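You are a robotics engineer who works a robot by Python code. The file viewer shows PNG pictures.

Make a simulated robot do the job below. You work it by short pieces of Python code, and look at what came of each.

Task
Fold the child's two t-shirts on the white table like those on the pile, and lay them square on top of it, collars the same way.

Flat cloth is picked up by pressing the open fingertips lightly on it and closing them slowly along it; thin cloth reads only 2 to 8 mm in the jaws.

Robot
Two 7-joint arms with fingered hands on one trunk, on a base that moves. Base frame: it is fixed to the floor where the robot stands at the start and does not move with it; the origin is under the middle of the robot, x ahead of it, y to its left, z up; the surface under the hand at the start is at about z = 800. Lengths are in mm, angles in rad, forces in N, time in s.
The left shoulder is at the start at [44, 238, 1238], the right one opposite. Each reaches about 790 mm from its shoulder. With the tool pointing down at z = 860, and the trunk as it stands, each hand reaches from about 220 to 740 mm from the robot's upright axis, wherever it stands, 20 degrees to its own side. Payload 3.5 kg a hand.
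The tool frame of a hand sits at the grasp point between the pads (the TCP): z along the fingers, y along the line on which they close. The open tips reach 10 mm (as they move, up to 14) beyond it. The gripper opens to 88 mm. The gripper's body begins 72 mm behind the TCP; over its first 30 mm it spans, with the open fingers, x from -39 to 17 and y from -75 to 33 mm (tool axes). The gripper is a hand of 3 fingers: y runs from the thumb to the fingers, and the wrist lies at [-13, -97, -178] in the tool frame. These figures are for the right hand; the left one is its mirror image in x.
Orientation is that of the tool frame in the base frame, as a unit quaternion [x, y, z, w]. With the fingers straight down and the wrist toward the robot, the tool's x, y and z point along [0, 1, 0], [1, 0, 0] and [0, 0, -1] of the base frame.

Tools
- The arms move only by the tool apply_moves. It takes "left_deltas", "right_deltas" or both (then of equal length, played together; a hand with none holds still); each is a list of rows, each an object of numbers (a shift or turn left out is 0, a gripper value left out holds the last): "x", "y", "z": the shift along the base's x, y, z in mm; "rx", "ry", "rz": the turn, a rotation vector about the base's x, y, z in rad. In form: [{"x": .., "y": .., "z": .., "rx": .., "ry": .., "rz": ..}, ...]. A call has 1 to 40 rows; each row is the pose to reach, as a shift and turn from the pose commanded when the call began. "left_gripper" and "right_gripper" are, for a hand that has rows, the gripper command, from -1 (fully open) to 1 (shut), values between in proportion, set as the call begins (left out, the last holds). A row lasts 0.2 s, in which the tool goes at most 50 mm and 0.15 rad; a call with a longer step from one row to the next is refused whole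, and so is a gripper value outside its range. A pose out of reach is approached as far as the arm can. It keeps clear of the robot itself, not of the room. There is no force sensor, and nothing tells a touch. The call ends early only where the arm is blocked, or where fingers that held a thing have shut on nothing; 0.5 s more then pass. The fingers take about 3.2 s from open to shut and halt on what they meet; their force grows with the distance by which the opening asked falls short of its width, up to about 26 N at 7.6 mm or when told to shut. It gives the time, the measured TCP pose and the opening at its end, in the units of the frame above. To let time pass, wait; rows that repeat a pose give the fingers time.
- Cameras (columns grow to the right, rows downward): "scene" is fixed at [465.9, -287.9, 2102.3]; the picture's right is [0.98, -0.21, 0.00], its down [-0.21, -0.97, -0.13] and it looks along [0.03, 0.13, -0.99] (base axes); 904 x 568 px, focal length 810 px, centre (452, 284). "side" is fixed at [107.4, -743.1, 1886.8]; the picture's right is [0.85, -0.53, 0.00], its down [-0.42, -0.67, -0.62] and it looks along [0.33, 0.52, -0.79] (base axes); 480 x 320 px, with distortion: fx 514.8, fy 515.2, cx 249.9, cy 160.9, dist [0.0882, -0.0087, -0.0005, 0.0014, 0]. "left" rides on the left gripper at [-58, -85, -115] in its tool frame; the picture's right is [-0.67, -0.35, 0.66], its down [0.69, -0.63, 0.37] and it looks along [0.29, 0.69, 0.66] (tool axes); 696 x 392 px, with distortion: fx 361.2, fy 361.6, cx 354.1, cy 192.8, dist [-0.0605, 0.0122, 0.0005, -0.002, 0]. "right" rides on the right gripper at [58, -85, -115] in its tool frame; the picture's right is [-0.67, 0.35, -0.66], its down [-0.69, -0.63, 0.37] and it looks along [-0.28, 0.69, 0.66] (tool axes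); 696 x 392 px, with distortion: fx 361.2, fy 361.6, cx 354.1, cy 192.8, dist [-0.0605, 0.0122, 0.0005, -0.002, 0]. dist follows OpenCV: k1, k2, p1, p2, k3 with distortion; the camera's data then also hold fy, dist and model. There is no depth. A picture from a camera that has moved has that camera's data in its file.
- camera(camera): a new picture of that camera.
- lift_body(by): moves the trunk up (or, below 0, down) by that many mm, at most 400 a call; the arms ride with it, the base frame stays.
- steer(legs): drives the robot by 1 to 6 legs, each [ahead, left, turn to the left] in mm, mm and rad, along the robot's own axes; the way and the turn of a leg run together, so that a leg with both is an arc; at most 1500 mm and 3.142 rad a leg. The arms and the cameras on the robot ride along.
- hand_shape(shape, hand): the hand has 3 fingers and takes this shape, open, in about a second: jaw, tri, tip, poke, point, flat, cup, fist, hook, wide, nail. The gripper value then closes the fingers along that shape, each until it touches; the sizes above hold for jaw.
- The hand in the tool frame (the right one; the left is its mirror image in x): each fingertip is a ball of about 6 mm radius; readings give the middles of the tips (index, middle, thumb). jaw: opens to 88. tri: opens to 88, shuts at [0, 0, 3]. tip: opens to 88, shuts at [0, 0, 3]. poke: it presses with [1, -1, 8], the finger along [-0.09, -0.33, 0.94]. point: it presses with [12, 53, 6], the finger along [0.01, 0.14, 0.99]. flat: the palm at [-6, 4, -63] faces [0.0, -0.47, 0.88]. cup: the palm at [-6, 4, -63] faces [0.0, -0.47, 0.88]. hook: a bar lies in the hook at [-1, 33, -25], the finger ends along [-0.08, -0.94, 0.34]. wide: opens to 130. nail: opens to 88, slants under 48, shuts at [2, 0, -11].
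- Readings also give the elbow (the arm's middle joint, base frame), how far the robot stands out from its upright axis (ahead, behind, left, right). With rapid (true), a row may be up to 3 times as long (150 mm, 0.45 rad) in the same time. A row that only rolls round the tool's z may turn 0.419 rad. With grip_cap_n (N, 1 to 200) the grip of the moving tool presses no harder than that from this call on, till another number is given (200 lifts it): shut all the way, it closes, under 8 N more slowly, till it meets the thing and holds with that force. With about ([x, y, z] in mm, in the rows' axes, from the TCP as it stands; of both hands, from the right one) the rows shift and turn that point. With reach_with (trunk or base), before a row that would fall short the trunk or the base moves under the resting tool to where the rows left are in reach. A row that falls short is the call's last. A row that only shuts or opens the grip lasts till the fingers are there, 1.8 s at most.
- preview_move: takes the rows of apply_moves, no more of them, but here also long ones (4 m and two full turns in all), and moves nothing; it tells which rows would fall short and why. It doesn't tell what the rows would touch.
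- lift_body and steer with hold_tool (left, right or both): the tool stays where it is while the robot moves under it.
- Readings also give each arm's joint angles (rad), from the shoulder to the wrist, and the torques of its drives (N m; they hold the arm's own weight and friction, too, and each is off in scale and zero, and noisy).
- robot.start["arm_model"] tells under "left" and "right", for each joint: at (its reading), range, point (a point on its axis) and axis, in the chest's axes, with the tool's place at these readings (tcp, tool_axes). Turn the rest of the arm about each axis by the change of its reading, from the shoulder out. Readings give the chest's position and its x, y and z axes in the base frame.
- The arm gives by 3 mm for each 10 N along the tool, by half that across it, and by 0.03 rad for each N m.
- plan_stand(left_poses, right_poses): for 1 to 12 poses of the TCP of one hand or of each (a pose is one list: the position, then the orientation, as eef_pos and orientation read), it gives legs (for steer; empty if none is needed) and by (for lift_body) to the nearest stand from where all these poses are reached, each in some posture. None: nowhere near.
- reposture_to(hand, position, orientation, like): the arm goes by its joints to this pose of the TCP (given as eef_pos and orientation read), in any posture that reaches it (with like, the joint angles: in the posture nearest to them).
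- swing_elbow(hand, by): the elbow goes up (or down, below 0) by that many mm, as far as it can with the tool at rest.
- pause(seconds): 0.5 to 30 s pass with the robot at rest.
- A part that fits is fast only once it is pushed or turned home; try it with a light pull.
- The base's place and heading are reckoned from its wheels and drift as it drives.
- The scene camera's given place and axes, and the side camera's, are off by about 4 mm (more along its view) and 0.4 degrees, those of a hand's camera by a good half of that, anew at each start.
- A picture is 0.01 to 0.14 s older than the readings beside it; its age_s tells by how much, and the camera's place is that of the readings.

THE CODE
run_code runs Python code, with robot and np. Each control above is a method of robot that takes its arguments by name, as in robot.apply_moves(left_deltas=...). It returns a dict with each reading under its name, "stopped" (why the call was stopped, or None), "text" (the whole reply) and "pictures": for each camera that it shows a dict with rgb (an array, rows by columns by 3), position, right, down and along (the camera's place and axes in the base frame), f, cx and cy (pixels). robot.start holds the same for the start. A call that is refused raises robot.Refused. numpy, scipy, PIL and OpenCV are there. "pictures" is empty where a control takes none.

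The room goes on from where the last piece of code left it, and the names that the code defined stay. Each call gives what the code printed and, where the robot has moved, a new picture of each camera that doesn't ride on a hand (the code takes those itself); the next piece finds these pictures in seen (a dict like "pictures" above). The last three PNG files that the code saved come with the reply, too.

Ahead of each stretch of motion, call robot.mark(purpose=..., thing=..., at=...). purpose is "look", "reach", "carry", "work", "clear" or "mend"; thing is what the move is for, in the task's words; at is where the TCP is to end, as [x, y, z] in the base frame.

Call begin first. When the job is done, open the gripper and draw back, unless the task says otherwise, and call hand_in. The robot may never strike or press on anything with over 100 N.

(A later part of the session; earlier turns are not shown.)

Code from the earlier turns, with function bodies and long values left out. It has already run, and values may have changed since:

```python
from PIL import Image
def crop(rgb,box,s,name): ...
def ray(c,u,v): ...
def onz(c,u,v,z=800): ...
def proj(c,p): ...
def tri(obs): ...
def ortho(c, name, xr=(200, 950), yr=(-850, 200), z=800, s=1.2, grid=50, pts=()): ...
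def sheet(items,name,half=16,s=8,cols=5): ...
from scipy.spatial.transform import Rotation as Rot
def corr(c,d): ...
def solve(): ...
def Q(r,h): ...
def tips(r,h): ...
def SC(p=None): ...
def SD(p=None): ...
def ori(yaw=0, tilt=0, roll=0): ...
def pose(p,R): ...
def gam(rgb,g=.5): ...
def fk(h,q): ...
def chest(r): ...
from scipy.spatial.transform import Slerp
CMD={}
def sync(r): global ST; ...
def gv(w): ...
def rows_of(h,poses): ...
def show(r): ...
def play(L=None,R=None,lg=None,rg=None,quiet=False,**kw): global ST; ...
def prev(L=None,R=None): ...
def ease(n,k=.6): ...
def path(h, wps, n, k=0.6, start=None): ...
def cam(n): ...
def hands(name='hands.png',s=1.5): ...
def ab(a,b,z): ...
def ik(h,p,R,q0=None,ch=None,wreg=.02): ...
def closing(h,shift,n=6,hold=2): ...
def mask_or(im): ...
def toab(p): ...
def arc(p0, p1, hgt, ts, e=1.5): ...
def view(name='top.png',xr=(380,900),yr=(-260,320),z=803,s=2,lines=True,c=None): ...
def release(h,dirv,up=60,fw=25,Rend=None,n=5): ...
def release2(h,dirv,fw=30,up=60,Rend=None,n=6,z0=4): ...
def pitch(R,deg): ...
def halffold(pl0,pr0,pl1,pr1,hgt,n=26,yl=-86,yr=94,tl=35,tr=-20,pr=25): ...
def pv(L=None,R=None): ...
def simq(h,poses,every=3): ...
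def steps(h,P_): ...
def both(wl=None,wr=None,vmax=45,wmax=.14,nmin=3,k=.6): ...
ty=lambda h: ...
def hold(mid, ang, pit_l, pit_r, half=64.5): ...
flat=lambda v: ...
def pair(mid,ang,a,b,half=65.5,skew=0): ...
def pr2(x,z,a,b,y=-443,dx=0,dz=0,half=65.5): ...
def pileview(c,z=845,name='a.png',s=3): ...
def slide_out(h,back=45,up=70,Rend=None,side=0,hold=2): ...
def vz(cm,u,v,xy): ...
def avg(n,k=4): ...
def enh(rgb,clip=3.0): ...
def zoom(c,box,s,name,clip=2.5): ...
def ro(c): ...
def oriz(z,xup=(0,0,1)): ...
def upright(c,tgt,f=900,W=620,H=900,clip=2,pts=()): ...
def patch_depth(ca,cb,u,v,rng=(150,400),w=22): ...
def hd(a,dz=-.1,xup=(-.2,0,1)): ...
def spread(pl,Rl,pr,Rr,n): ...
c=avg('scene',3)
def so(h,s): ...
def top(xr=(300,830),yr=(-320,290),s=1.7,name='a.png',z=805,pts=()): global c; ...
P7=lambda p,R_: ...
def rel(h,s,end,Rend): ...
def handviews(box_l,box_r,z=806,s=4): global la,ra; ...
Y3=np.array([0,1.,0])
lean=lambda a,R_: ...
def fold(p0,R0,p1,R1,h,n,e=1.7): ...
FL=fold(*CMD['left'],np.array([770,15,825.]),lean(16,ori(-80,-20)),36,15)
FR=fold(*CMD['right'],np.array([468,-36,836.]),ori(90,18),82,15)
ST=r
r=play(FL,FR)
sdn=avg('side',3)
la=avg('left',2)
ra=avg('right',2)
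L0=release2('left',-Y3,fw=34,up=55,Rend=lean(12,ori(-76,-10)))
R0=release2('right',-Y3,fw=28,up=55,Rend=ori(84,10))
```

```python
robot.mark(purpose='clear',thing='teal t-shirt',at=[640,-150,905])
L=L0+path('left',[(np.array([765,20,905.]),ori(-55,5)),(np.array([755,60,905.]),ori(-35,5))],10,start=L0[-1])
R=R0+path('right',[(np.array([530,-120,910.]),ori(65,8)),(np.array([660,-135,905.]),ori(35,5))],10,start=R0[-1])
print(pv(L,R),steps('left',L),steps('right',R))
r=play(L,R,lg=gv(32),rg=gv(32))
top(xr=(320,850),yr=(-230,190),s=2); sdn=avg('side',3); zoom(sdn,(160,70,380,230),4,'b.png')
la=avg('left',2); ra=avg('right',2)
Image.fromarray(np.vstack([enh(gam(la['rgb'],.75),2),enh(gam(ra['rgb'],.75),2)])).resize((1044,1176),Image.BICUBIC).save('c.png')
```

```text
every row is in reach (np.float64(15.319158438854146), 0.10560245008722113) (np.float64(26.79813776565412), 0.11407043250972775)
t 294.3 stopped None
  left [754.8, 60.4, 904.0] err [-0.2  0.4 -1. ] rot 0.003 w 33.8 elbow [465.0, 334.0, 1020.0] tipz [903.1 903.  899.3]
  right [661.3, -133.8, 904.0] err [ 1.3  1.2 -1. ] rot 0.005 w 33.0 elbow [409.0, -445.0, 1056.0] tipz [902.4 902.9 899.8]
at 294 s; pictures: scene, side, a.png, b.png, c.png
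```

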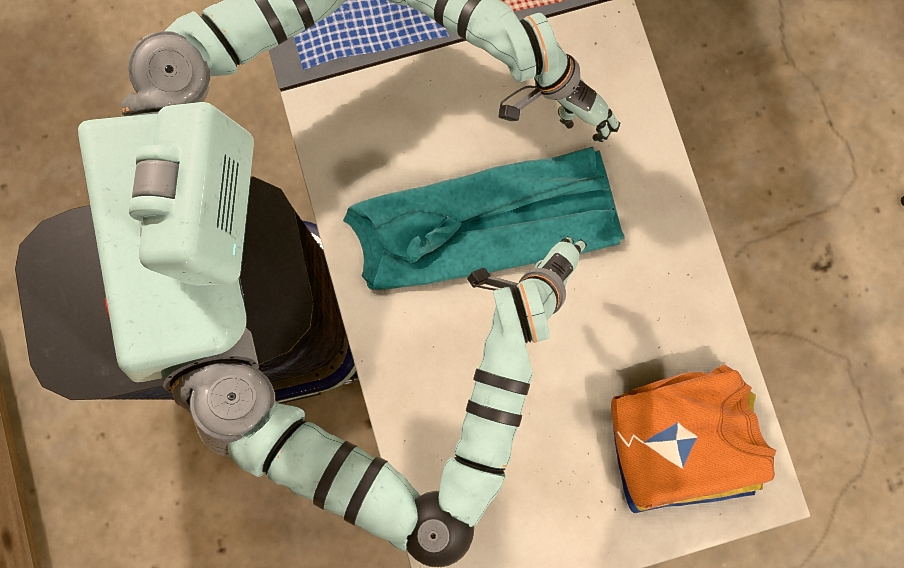

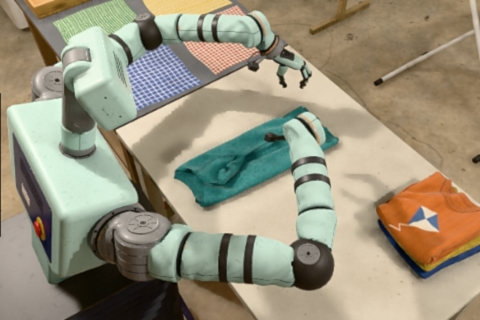

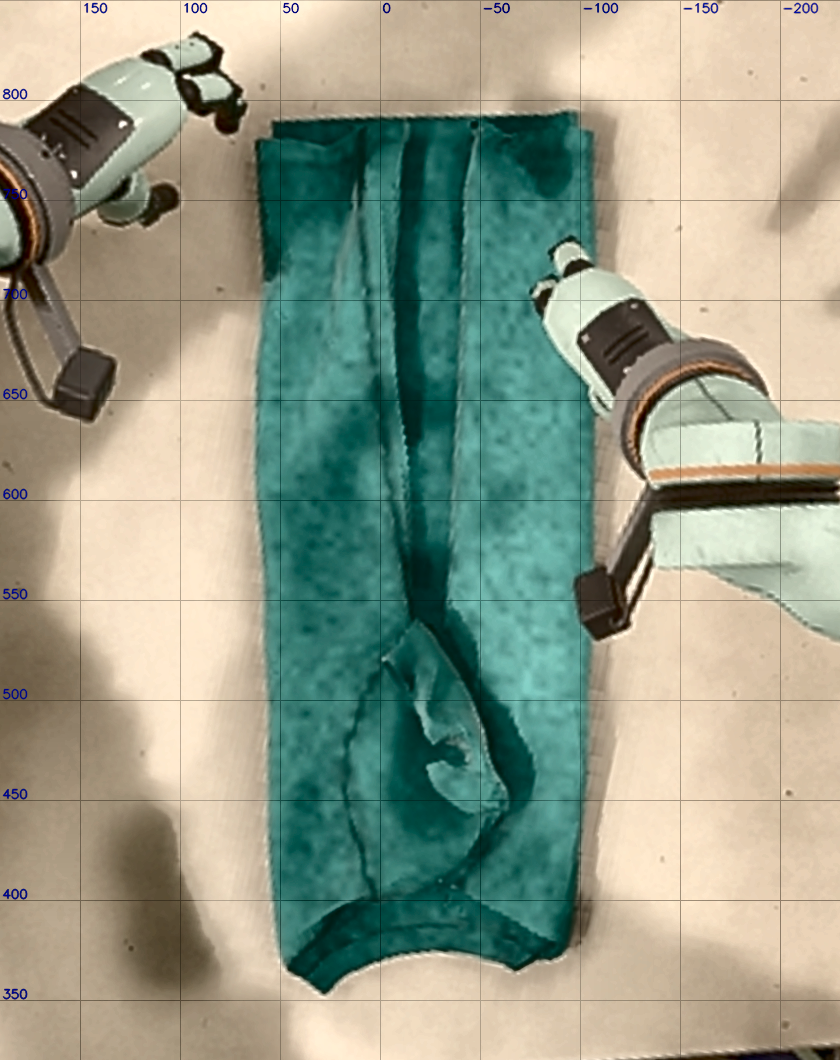

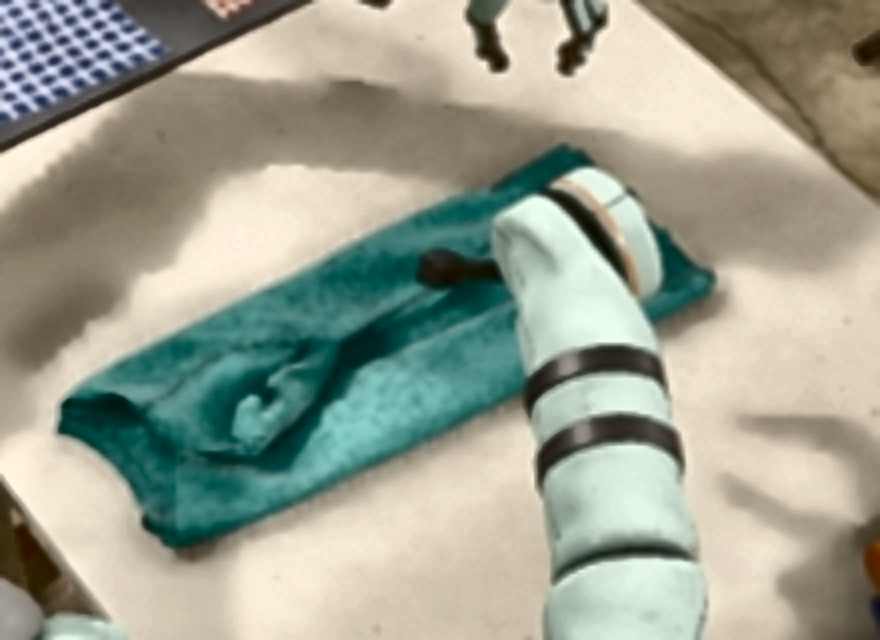

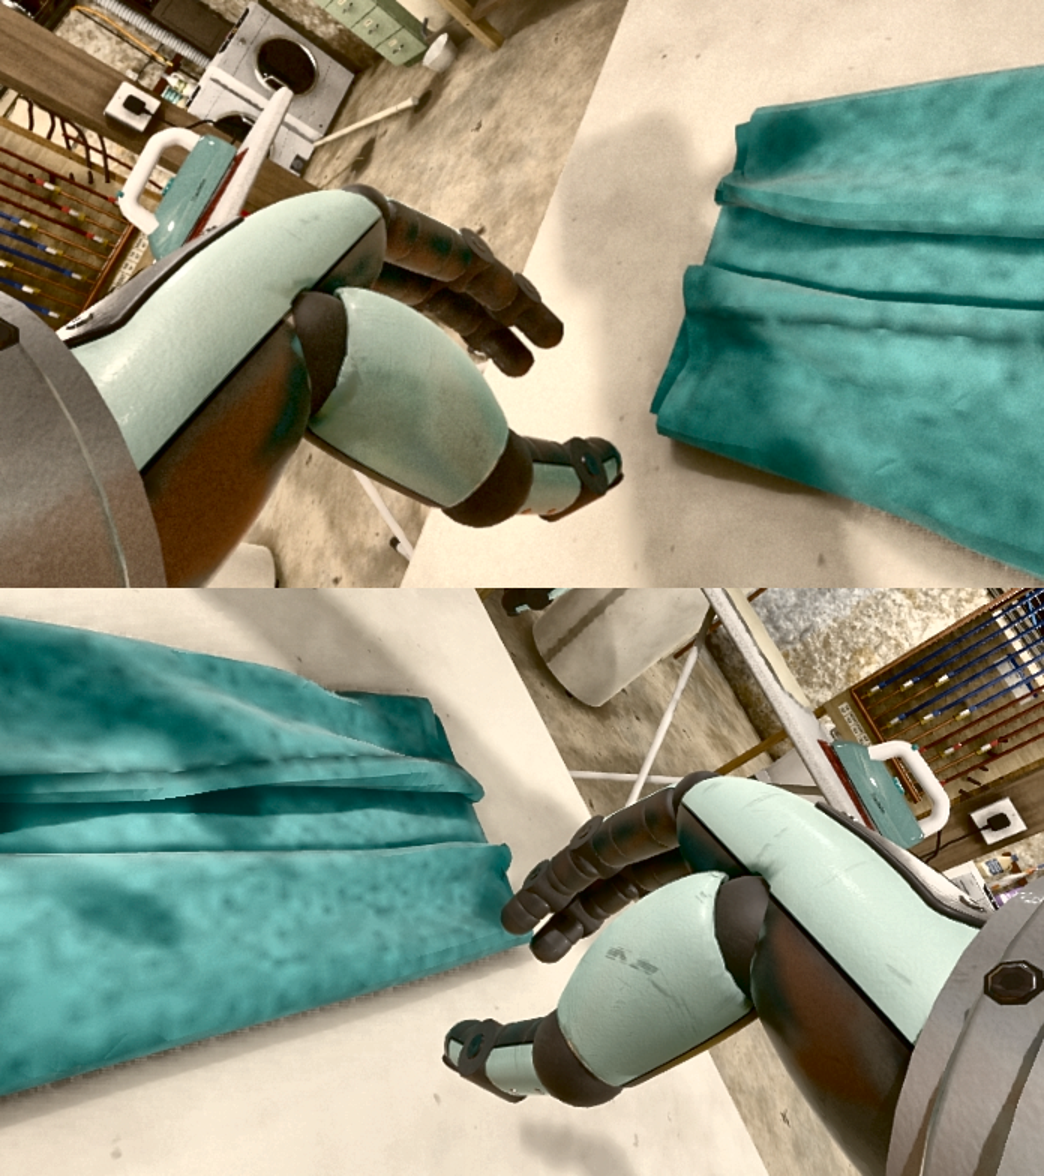

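```python
Gl=np.array([781,33,809.]); Gr=np.array([781,-86,809.]); Rl=ori(-25,0); Rr=ori(25,0)
La,Ra=both([(Gl+[-5,3,55],Rl),(Gl+[0,0,28],Rl)],[(Gr+[-25,-6,58],Rr),(Gr+[0,0,28],Rr)],vmax=35)
for yw,t in ((25,22),(40,20),(50,15)):
    FL=fold(Gl+[-13,6,0],Rl,np.array([391,38,833.]),ori(-yw,t),158,22,e=1.6); FR=fold(Gr+[-13,-6,0],Rr,np.array([391,-91,833.]),ori(yw,t),158,22,e=1.6)
    print(yw,t,pv(La+[(Gl,Rl)]+FL,Ra+[(Gr,Rr)]+FR)); simq('left',La+FL,7); simq('right',Ra+FR,7)
```

```text
25 22 left hand would fall short: row 21, 22, 23, 24, 25, 26, 27, 28, 29 (row 21: joint 4 at its end (1 is at the shoulder); short by 14.0 mm and 0.017 rad | right hand would fall short: row 21, 22, 23, 24, 25, 26, 27, 28, 29 (row 21: joint 4 at its end (1 is at the shoulder); short by 27.0 mm and 0.017 rad
left 6 [ 1.6   0.64 -1.08  1.21  1.41 -1.22  0.85] 0.0 [477. 293. 988.]
left 13 [ 1.71  0.92 -1.04  1.8   1.49 -1.46  1.29] 0.0 [ 457.  358. 1049.]
left 20 [ 1.31  0.51 -0.55  2.48  1.94 -2.83  2.28] 37.6 [453. 289. 905.]
left 27 [-0.17 -0.37 -0.9   2.48 -0.21 -1.51  0.25] 79.6 [ 58. 100. 767.]
right 6 [ 1.64  0.76 -1.21  1.27  1.49 -1.11  0.82] 0.0 [ 472. -340. 1008.]
right 13 [ 1.77  1.06 -1.16  1.85  1.52 -1.31  1.23] 0.0 [ 439. -406. 1075.]
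right 20 [ 1.21  0.54 -0.38  2.48  2.01 -2.83  2.14] 51.4 [ 439. -328.  888.]
right 27 [-0.17 -0.37 -0.76  2.48 -0.11 -1.45  0.15] 103.3 [  61. -122.  765.]
40 20 left hand would fall short: row 21, 22, 23, 24, 25, 26, 27, 28, 29 (row 21: joint 4 at its end (1 is at the shoulder); short by 5.0 mm and 0.0 rad | right hand would fall short: row 21, 22, 23, 24, 25, 26, 27, 28, 29 (row 21: joint 4 at its end (1 is at the shoulder); short by 16.0 mm and 0.017 rad
left 6 [ 1.6   0.64 -1.08  1.21  1.42 -1.21  0.84] 0.0 [477. 293. 988.]
left 13 [ 1.69  0.93 -1.02  1.78  1.54 -1.41  1.15] 0.0 [ 456.  361. 1045.]
left 20 [ 1.14  0.36 -0.33  2.48  1.97 -2.83  1.92] 29.9 [426. 267. 851.]
left 27 [ 0.19 -0.37 -0.45  2.48  0.61 -2.03  0.24] 86.6 [152. 107. 743.]
right 6 [ 1.64  0.76 -1.21  1.27  1.49 -1.11  0.8 ] 0.0 [ 472. -340. 1008.]
right 13 [ 1.75  1.07 -1.14  1.82  1.58 -1.26  1.08] 0.0 [ 437. -409. 1071.]
right 20 [ 1.08  0.41 -0.18  2.48  2.08 -2.83  1.83] 40.3 [ 417. -308.  846.]
right 27 [ 0.27 -0.37 -0.12  2.48  0.98 -2.19  0.19] 101.6 [ 176. -133.  741.]
50 15 left hand would fall short: row 22, 23, 24, 25, 26, 27, 28, 29 (row 22: joint 4 at its end (1 is at the shoulder); short by 15.0 mm and 0.017 rad | right hand would fall short: row 22, 23, 24, 25, 26, 27, 28, 29 (row 22: joint 4 at its end (1 is at the shoulder); short by 26.0 mm and 0.017 rad
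left 6 [ 1.6   0.64 -1.08  1.21  1.42 -1.21  0.83] 0.0 [477. 292. 988.]
left 13 [ 1.69  0.92 -1.01  1.74  1.6  -1.4   1.05] 0.0 [ 456.  360. 1045.]
left 20 [ 1.11  0.36 -0.26  2.48  2.1  -2.83  1.83] 14.7 [422. 269. 846.]
left 27 [ 0.4  -0.37 -0.23  2.48  1.22 -2.59  0.54] 71.2 [205. 106. 746.]
right 6 [ 1.64  0.76 -1.21  1.26  1.5  -1.11  0.8 ] 0.0 [ 472. -340. 1008.]
right 13 [ 1.75  1.06 -1.13  1.78  1.65 -1.25  0.98] 0.0 [ 438. -408. 1071.]
right 20 [ 1.07  0.42 -0.13  2.48  2.22 -2.83  1.77] 23.7 [ 414. -312.  843.]
right 27 [ 0.47 -0.25 -0.    2.48  1.62 -2.75  0.69] 82.4 [ 231. -162.  736.]
at 294 s; pictures: scene, side
```

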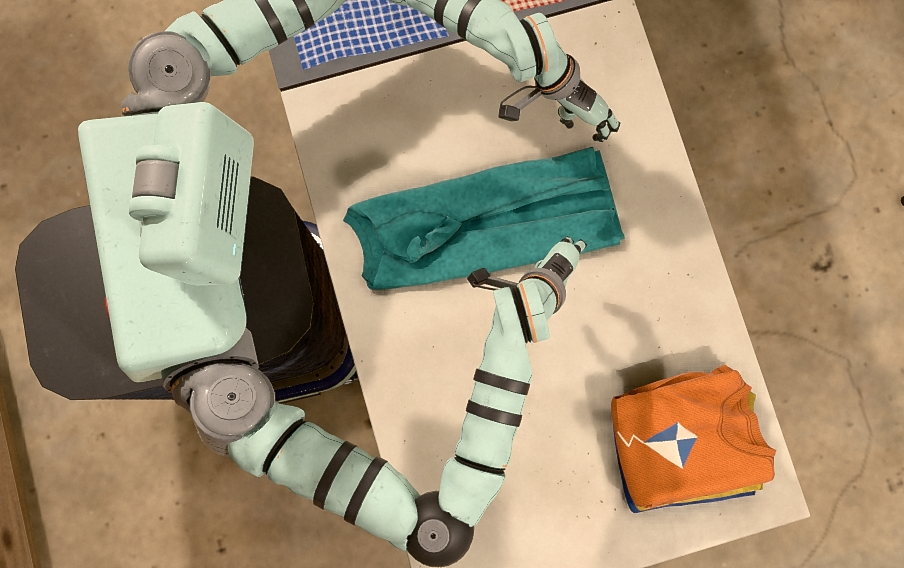

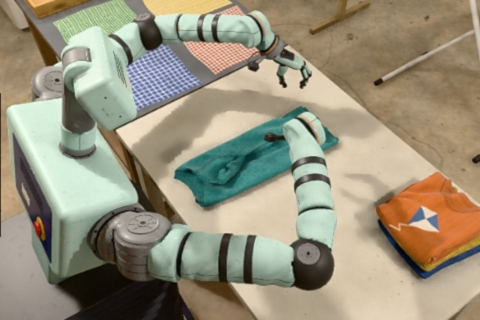

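```python
robot.mark(purpose='reach',thing='teal t-shirt hem',at=Gr.tolist())
r=play(La,Ra,lg=gv(40),rg=gv(40))
handviews(((700,860),(-40,100)),((700,860),(-150,-10)),z=808)
```

```text
t 296.7 stopped None
  left [781.4, 33.0, 836.3] err [ 0.4  0.  -0.7] rot 0.003 w 39.8 elbow [480.0, 277.0, 1003.0] tipz [833.9 833.5 834.4]
  right [782.4, -85.9, 836.3] err [ 1.4  0.1 -0.7] rot 0.006 w 39.0 elbow [475.0, -324.0, 1017.0] tipz [832.9 833.4 834.4]
at 297 s; pictures: scene, side, a.png
```

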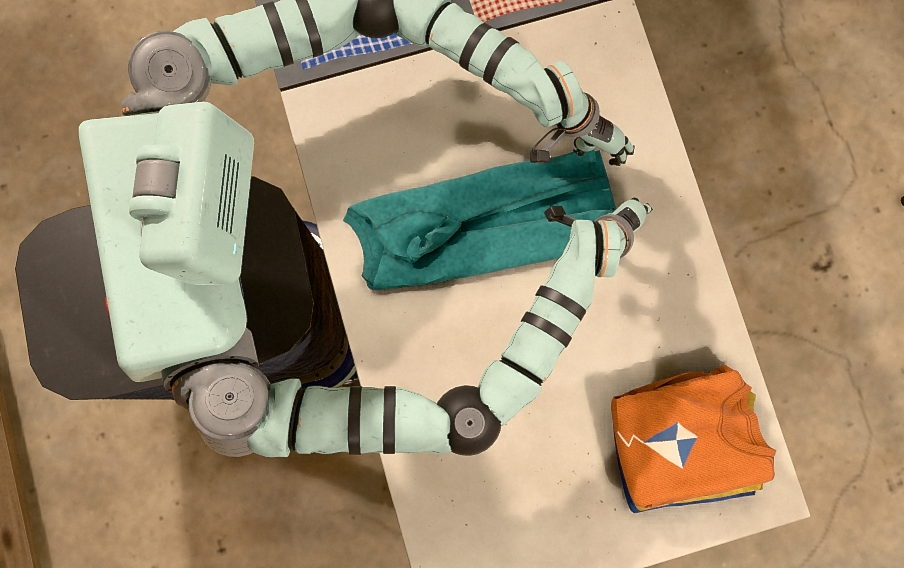

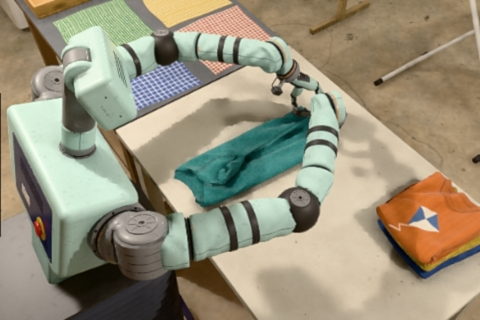

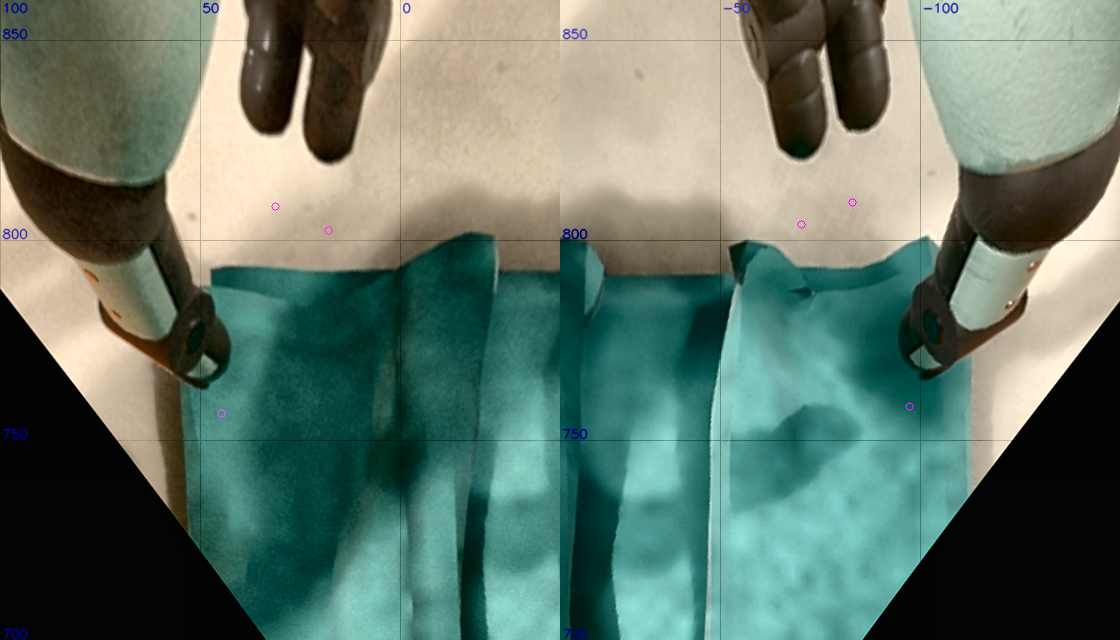

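```python
Gl=np.array([782,29,808.5]); Gr=np.array([781,-87,808.5])
L,R=both([(Gl,Rl)],[(Gr,Rr)],vmax=12); r=play(L,R,quiet=True)
r=play(closing('left',-ty('left')*15,n=5,hold=3),closing('right',-ty('right')*15,n=5,hold=3),lg=1,rg=1)
pl0=CMD['left'][0].copy(); pr0=CMD['right'][0].copy(); print(pl0,pr0)
robot.mark(purpose='work',thing='teal t-shirt',at=[391,-90,833])
PL1=np.array([391,pl0[1]+3,833.]); PR1=np.array([391,pr0[1]+3,833.])
def halfarc(p0,p1,R0,R1,t0,t1,n,h=150):
    ts=t0+(t1-t0)*np.clip(ease(n,.6),0,1); sl=Slerp([0,1],Rot.from_quat([R0.as_quat(),R1.as_quat()]))
    return [(q,sl(t)) for q,t in zip(arc(p0,p1,h,ts,1.6),ts)]
FL=halfarc(pl0,PL1,Rl,ori(-36,20),0,.46,11); FR=halfarc(pr0,PR1,Rr,ori(36,20),0,.46,11)
print(pv(FL,FR),FL[-1][0],steps('left',FL))
r=play(FL,FR)
top(xr=(320,850),yr=(-230,190),s=2); sdn=avg('side',3); zoom(sdn,(160,40,380,230),4,'b.png')
la=avg('left',2); ra=avg('right',2)
Image.fromarray(np.vstack([enh(gam(la['rgb'],.75),2),enh(gam(ra['rgb'],.75),2)])).resize((1044,1176),Image.BICUBIC).save('c.png')
```

```text
t 299.9 stopped None
  left [768.3, 34.4, 812.4] err [-0.1 -0.9  3.9] rot 0.003 w 0.0 elbow [476.0, 286.0, 988.0] tipz [807.8 807.6 809. ]
  right [768.1, -92.0, 812.2] err [0.7 1.3 3.7] rot 0.006 w 0.0 elbow [470.0, -338.0, 1003.0] tipz [808.  806.7 809.2]
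[768.40538319  35.33927393 808.5       ] [767.40538319 -93.33927393 808.5       ]
every row is in reach [603.01305939  36.65397953 965.91238177] (np.float64(28.197193270823686), 0.022285277565771894)
t 302.8 stopped None
  left [603.8, 36.7, 964.7] err [ 0.8  0.  -1.2] rot 0.004 w 0.0 elbow [436.0, 386.0, 1074.0] tipz [962.1 960.2 960.3]
  right [603.0, -91.7, 965.0] err [ 0.5  0.3 -0.9] rot 0.005 w 0.0 elbow [409.0, -437.0, 1094.0] tipz [963.1 959.8 960.3]
at 303 s; pictures: scene, side, a.png, b.png, c.png
```

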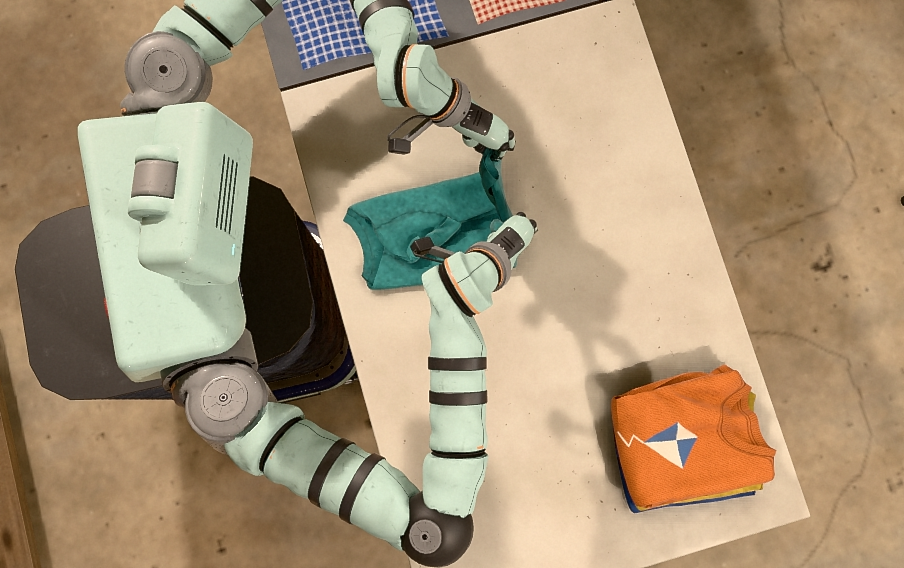

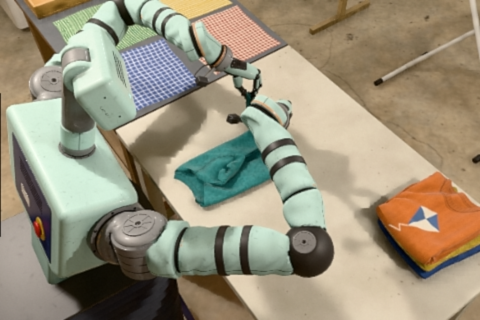

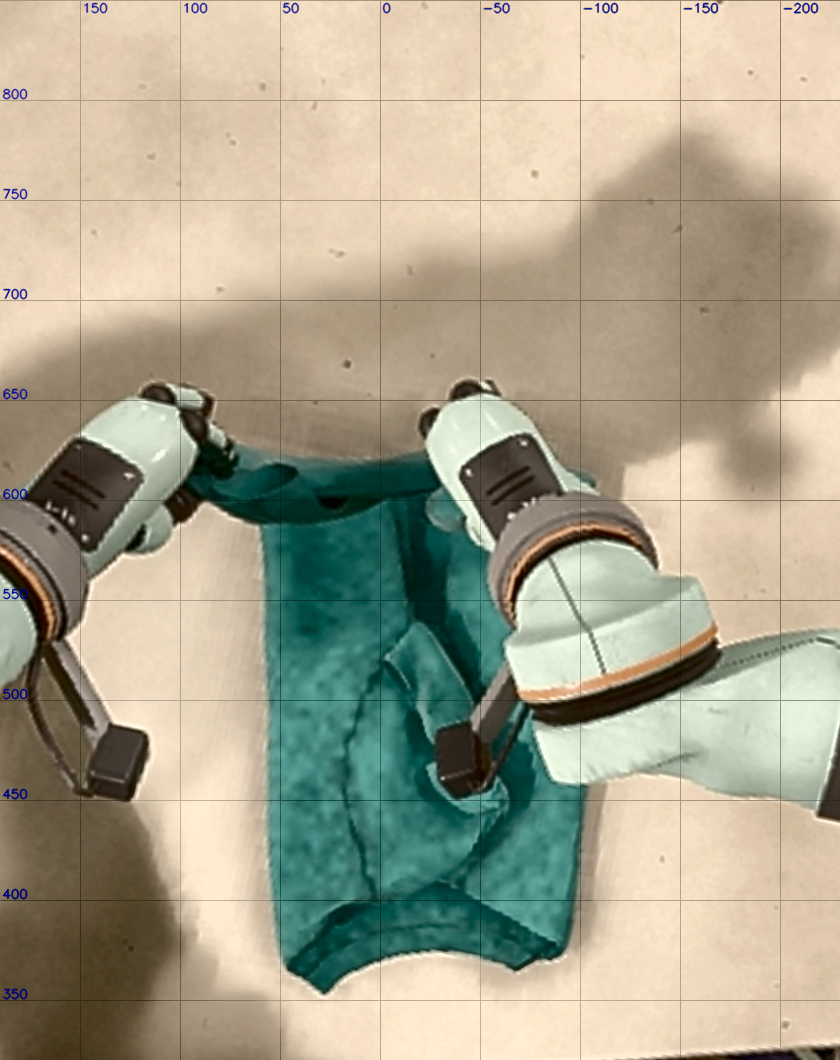

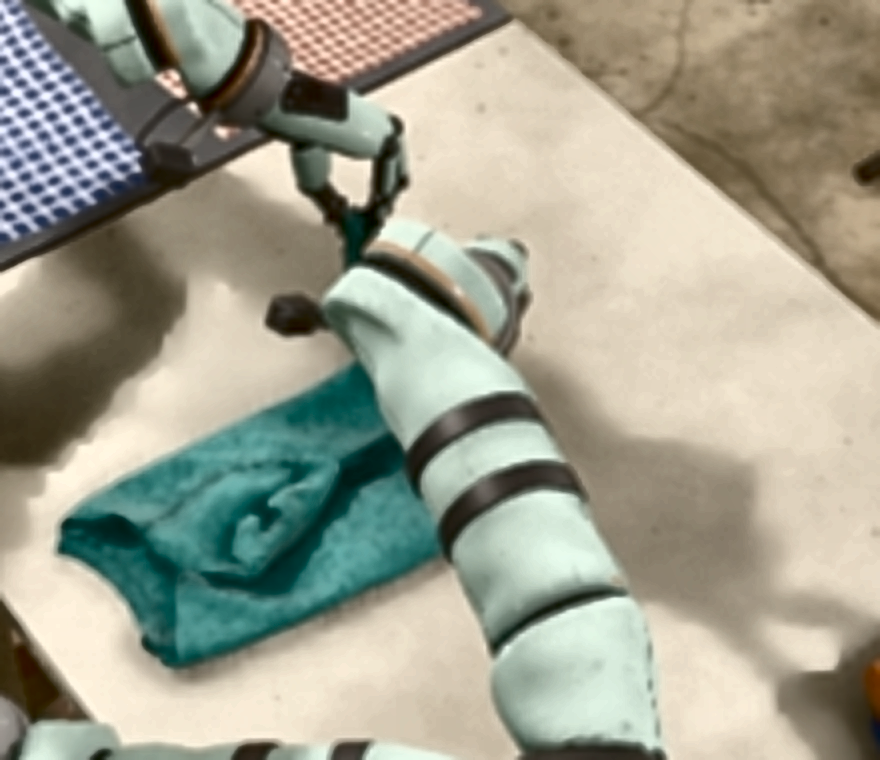

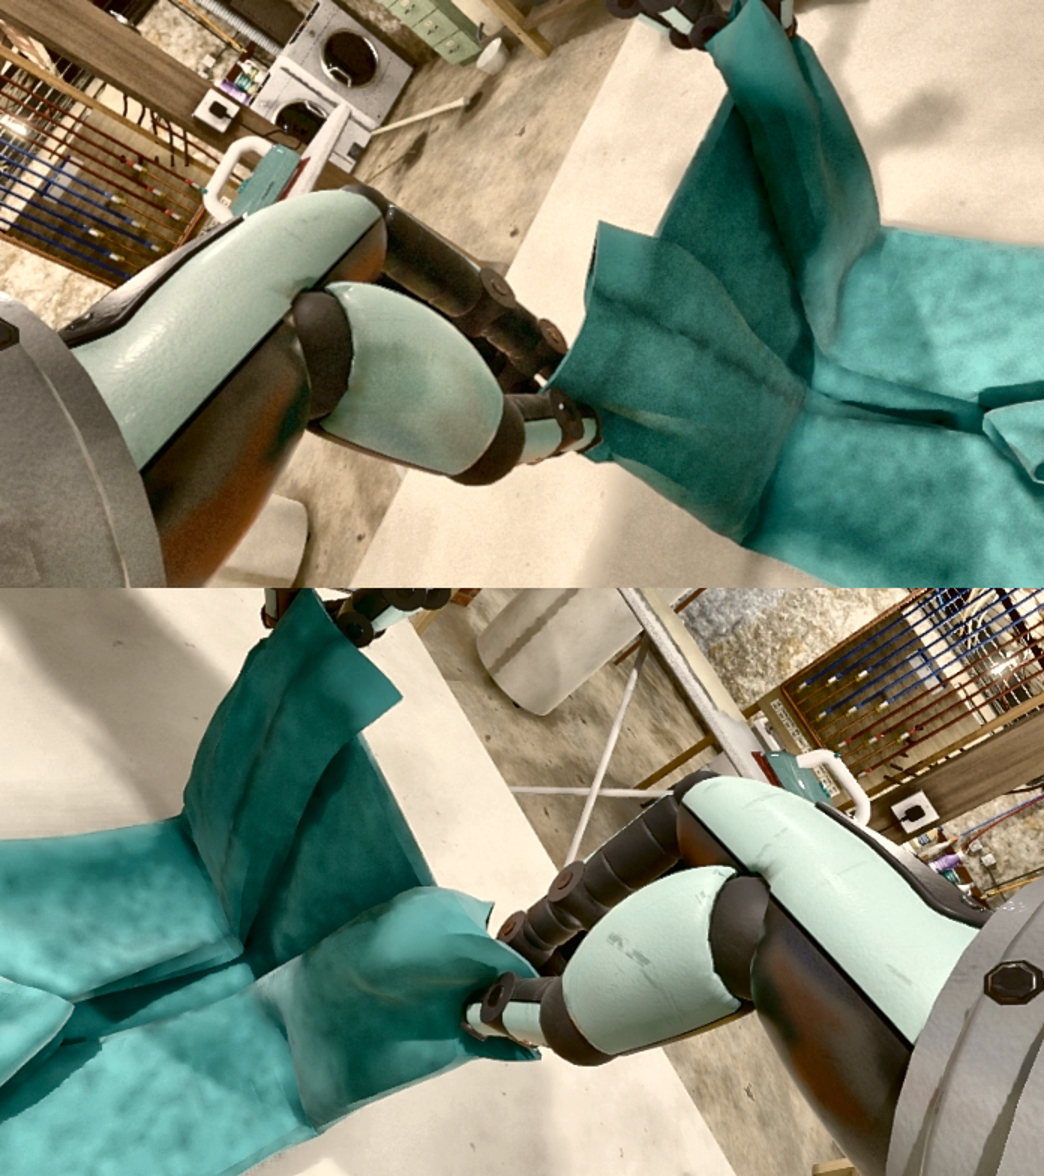

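```python
def plane(c,p,q):
    o,d1=ray(c,*p); _,d2=ray(c,*q); n=np.cross(d1,d2); return n/np.linalg.norm(n),o
n1,o1=plane(la,(485,65),(440,157)); n2,o2=plane(ra,(240,98),(288,198))
for c_,uv,n_,o_ in ((la,(485,65),n2,o2),(la,(440,157),n2,o2),(ra,(240,98),n1,o1),(ra,(288,198),n1,o1)):
    o,d=ray(c_,*uv); print((o+d*((o_-o)@n_)/(d@n_)).round(0))
print(np.degrees(np.arccos(abs(n1@n2))))
print('left flap corner',tri([(la,598/1.5,222/1.5),(ra,402/1.5,(697-588)/1.5)]))
print('right flap corner',tri([(la,803/1.5,40/1.5),(ra,492/1.5,(903-588)/1.5)]))
zoom(c,(450,125,560,260),7,'a.png')
```

```text
[573. -45. 983.]
[614. -26. 945.]
[ 504.  -78. 1048.]
[ 451. -104. 1098.]
0.8279335493333824
left flap corner (array([597.58006384,  -8.62800751, 982.12533989]), [array([0.9, 0.5]), array([ 0.9, -0.5])])
right flap corner (array([574.57512   , -73.02559063, 981.1172668 ]), [array([-23.4, -14.6]), array([-29.8,   9.7])])
at 303 s; pictures: a.png
```

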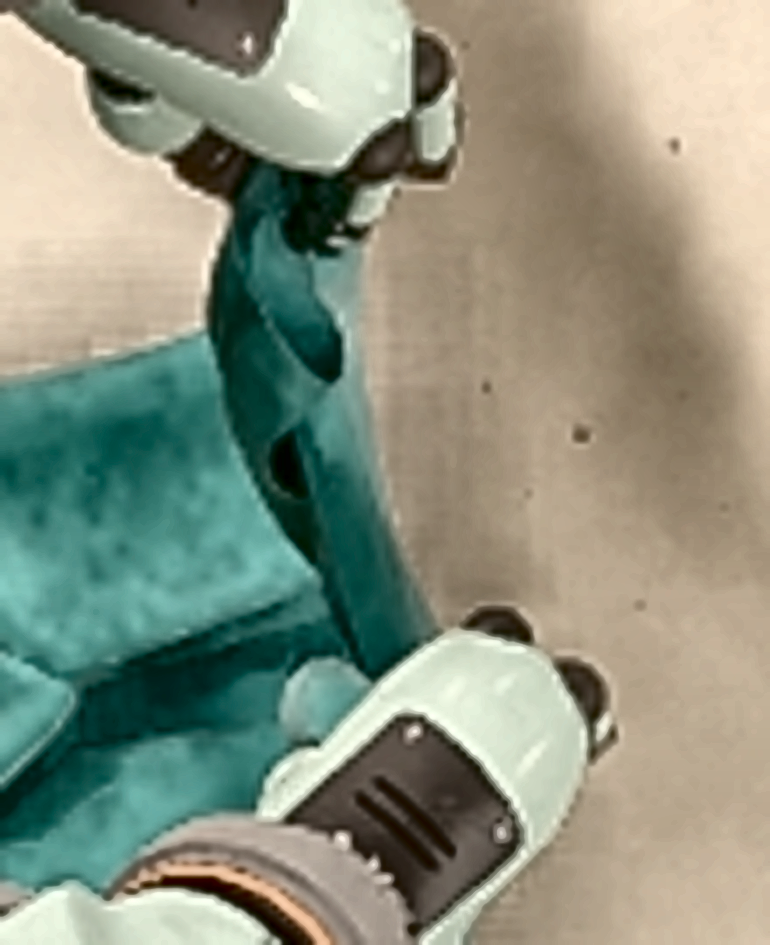

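```python
r=robot.lift_body(by=150,hold_tool='both'); sync(r); show(r); print(r['chest position'])
def rest(p1,R1,h,p0,R0,n=12):
    P_=halfarc(p0,p1,R0,R1,.46,1,n); d=CMD[h][0]-halfarc(p0,p1,R0,R1,0,.46,2)[-1][0]
    return [(q+d*(1-(i+1)/n),R_) for i,(q,R_) in enumerate(P_)]
for yw,t in ((36,20),(45,18)):
    FL=rest(PL1+[4,0,2],ori(-yw,t),'left',pl0,Rl); FR=rest(PR1+[4,0,2],ori(yw,t),'right',pr0,Rr)
    print(yw,pv(FL,FR),steps('left',FL)); simq('left',FL,4); simq('right',FR,4)
```

```text
t 305.8 stopped None
  left [602.9, 36.3, 964.1] err [0. 0. 0.] rot 0.0 w 0.0 elbow [380.0, 371.0, 1146.0] tipz [961.4 959.7 959.7]
  right [603.3, -91.5, 963.9] err [0. 0. 0.] rot 0.0 w 0.0 elbow [368.0, -417.0, 1170.0] tipz [962.  959.9 959.2]
[64.0, -10.6, 1192.0]
36 every row is in reach (np.float64(28.914657365152003), 0.023846076811517215)
left 3 [ 1.13  0.9  -1.19  2.17  0.88 -1.27  1.47] 0.0 [ 356.  400. 1123.]
left 7 [ 0.83  0.89 -1.29  2.38  0.43 -1.34  1.6 ] 0.0 [ 306.  417. 1053.]
left 11 [ 0.66  0.86 -1.41  2.3   0.05 -1.2   1.62] 0.0 [ 268.  421. 1016.]
right 3 [ 1.17  1.05 -1.26  2.21  0.85 -1.13  1.46] 0.0 [ 341. -448. 1150.]
right 7 [ 0.84  1.03 -1.32  2.42  0.38 -1.22  1.6 ] 0.0 [ 292. -466. 1080.]
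right 11 [ 0.64  0.98 -1.41  2.33 -0.01 -1.1   1.63] 0.0 [ 254. -468. 1038.]
45 every row is in reach (np.float64(28.914657365152003), 0.07967814826530552)
left 3 [ 1.15  0.93 -1.19  2.14  0.94 -1.15  1.31] 0.0 [ 355.  405. 1130.]
left 7 [ 0.84  0.93 -1.25  2.36  0.51 -1.16  1.39] 0.0 [ 304.  427. 1064.]
left 11 [ 0.65  0.9  -1.33  2.28  0.16 -0.98  1.35] 0.0 [ 264.  432. 1025.]
right 3 [ 1.18  1.07 -1.26  2.18  0.92 -1.    1.29] 0.0 [ 339. -451. 1158.]
right 7 [ 0.85  1.07 -1.29  2.39  0.46 -1.03  1.39] 0.0 [ 289. -474. 1092.]
right 11 [ 0.64  1.03 -1.34  2.31  0.1  -0.87  1.36] 0.0 [ 251. -477. 1048.]
at 306 s; pictures: scene, side
```

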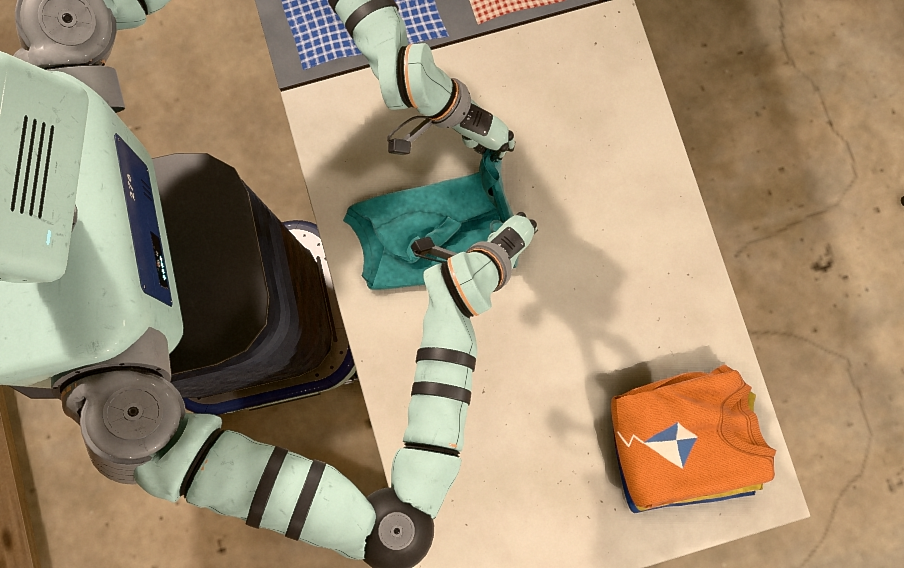

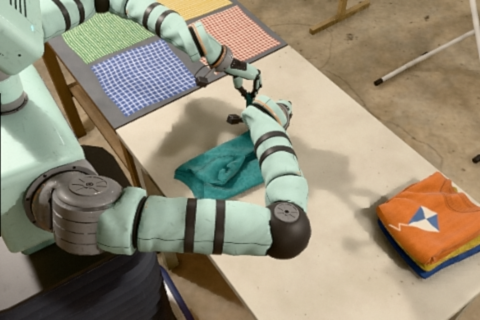

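```python
FL=rest(PL1+[6,-1,2],ori(-36,20),'left',pl0,Rl); FR=rest(PR1+[6,1,2],ori(36,20),'right',pr0,Rr)
r=play(FL,FR)
top(xr=(300,680),yr=(-190,150),s=2.6,z=815); sdn=avg('side',3); zoom(sdn,(140,110,310,230),5,'b.png')
la=avg('left',2); ra=avg('right',2)
Image.fromarray(np.vstack([enh(gam(la['rgb'],.75),2),enh(gam(ra['rgb'],.75),2)])).resize((1044,1176),Image.BICUBIC).save('c.png')
```

```text
t 309.4 stopped None
  left [397.4, 37.4, 836.3] err [0.4 0.1 1.3] rot 0.008 w 0.0 elbow [267.0, 421.1, 1018.0] tipz [834.9 832.2 829.8]
  right [397.4, -89.4, 836.3] err [ 0.4 -0.1  1.3] rot 0.005 w 0.0 elbow [257.0, -467.0, 1041.0] tipz [833.9 832.8 830.2]
at 311 s; pictures: scene, side, a.png, b.png, c.png
```

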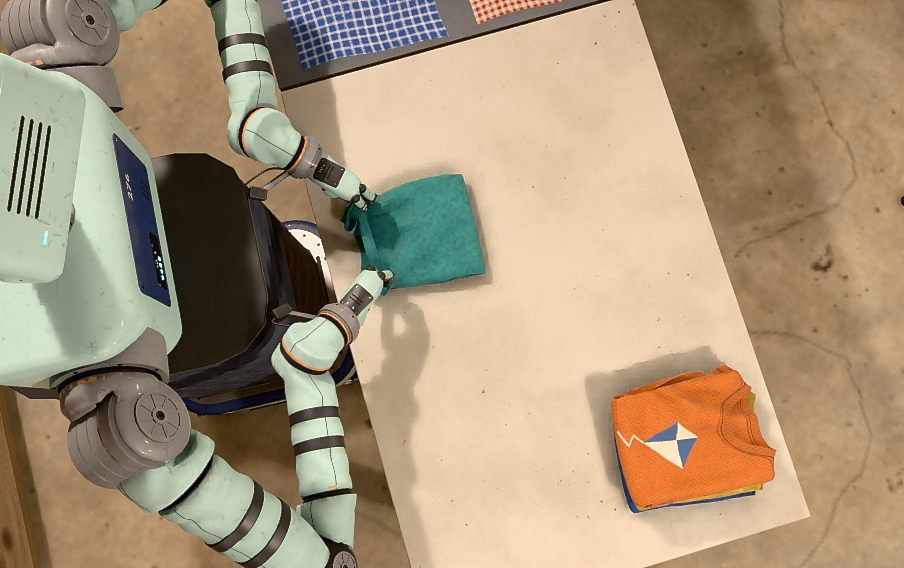

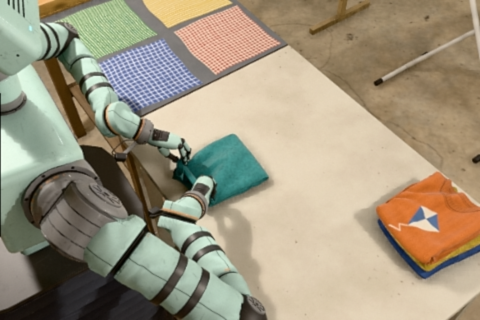

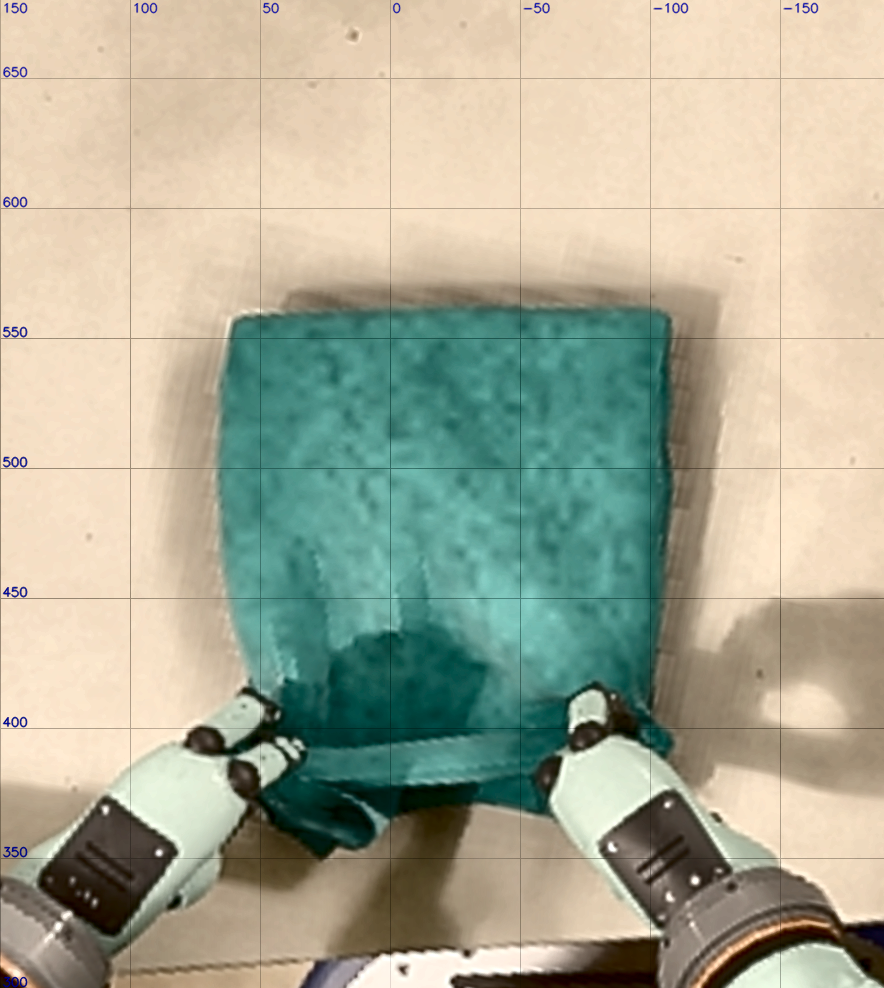

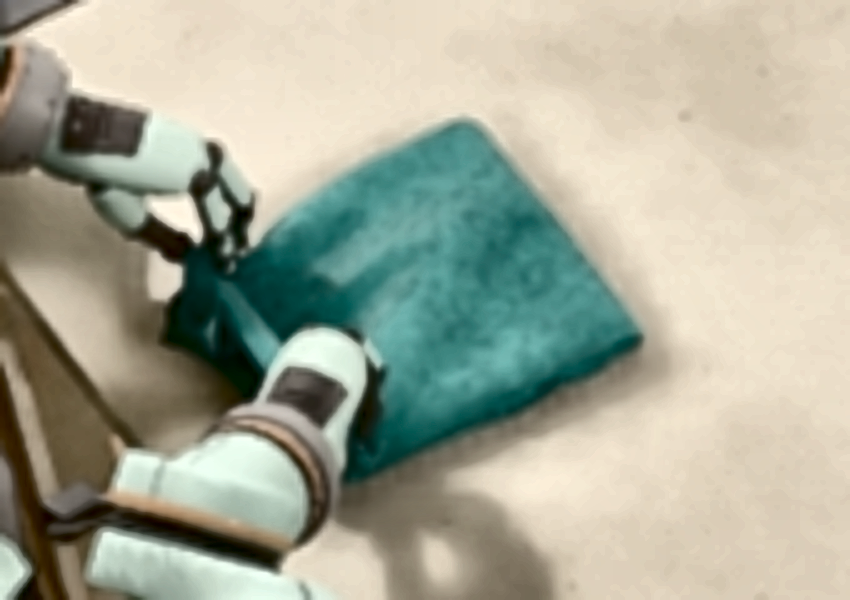

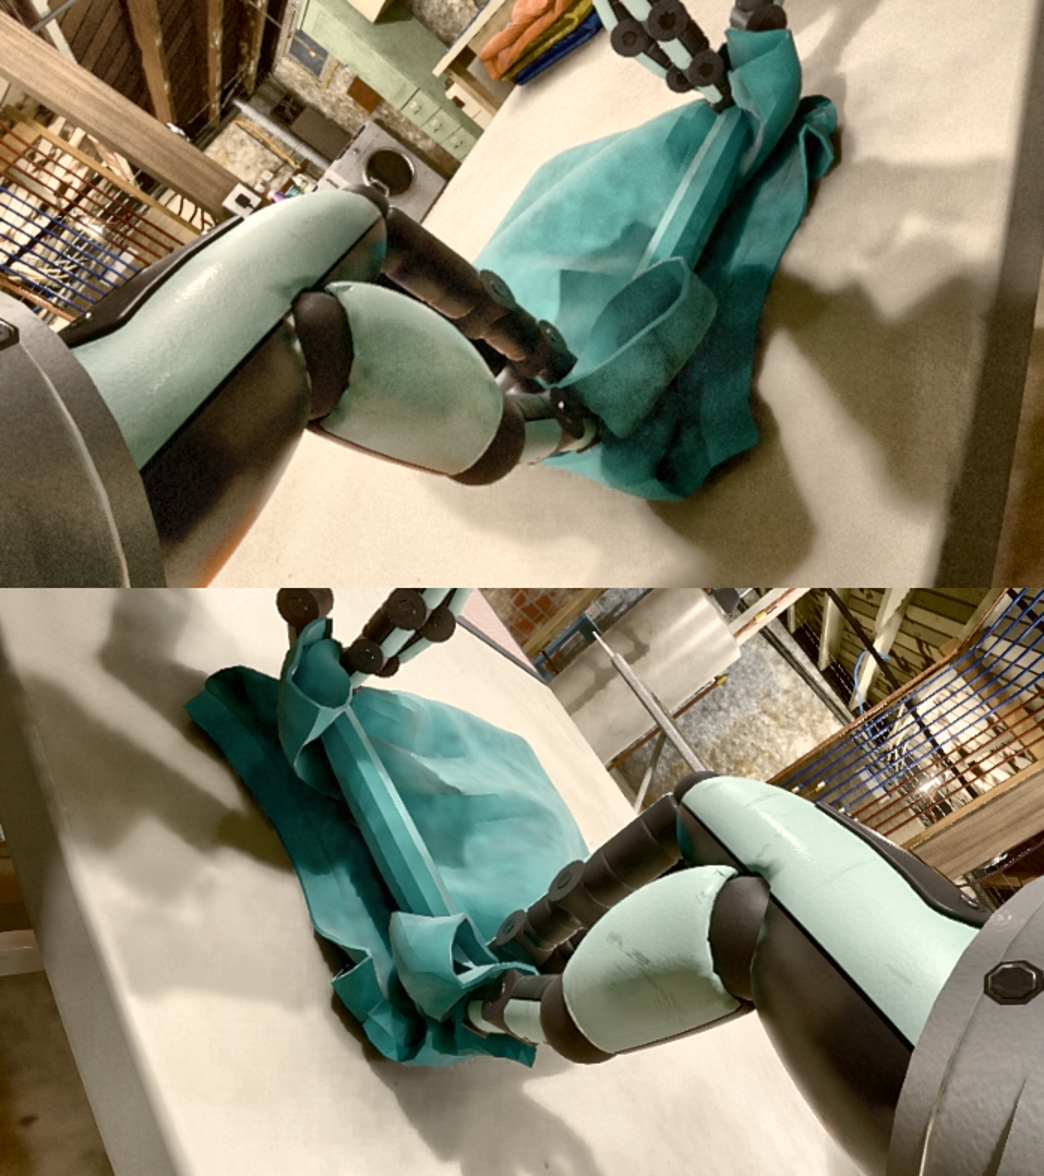

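```python
def rel3(h,s):
    p,R_=CMD[h]; rows=[(p+[3,0,-1],R_),(p+[5,s*1,0],R_),(p+[5,s*2,1],R_),(p+[3,s*3,1],R_)]
    return rows+path(h,[(p+[-18,s*6,3],R_),(p+[-24,s*16,30],ori(-s*36,14)),(p+[10,s*30,75],ori(-s*33,8))],8,start=rows[-1])
L,R=rel3('left',1),rel3('right',-1)
print(pv(L,R),steps('left',L)); simq('left',L,3); simq('right',R,3)
```

```text
every row is in reach (np.float64(19.187688979507836), 0.05681222707340535)
left 2 [ 0.68  0.86 -1.4   2.28  0.06 -1.17  1.61] 0.0 [ 270.  421. 1021.]
left 5 [ 0.63  0.88 -1.42  2.34  0.03 -1.22  1.62] 0.0 [ 257.  427. 1015.]
left 8 [ 0.52  0.85 -1.1   2.48  0.5  -1.45  1.37] 0.0 [ 239.  427. 1003.]
left 11 [ 0.51  0.76 -0.85  2.46  0.81 -1.64  1.26] 0.0 [243. 410. 989.]
right 2 [ 0.67  0.99 -1.41  2.31 -0.   -1.07  1.64] 0.0 [ 259. -467. 1044.]
right 5 [ 0.62  1.   -1.43  2.37 -0.04 -1.12  1.65] 0.0 [ 245. -473. 1040.]
right 8 [-0.17  0.16 -0.36  2.48  0.73 -1.61  0.29] 0.0 [  44. -288.  895.]
right 11 [-0.06 -0.26 -0.15  2.46  0.81 -2.04  0.16] 0.0 [  85. -168.  900.]
at 313 s; pictures: scene, side
```

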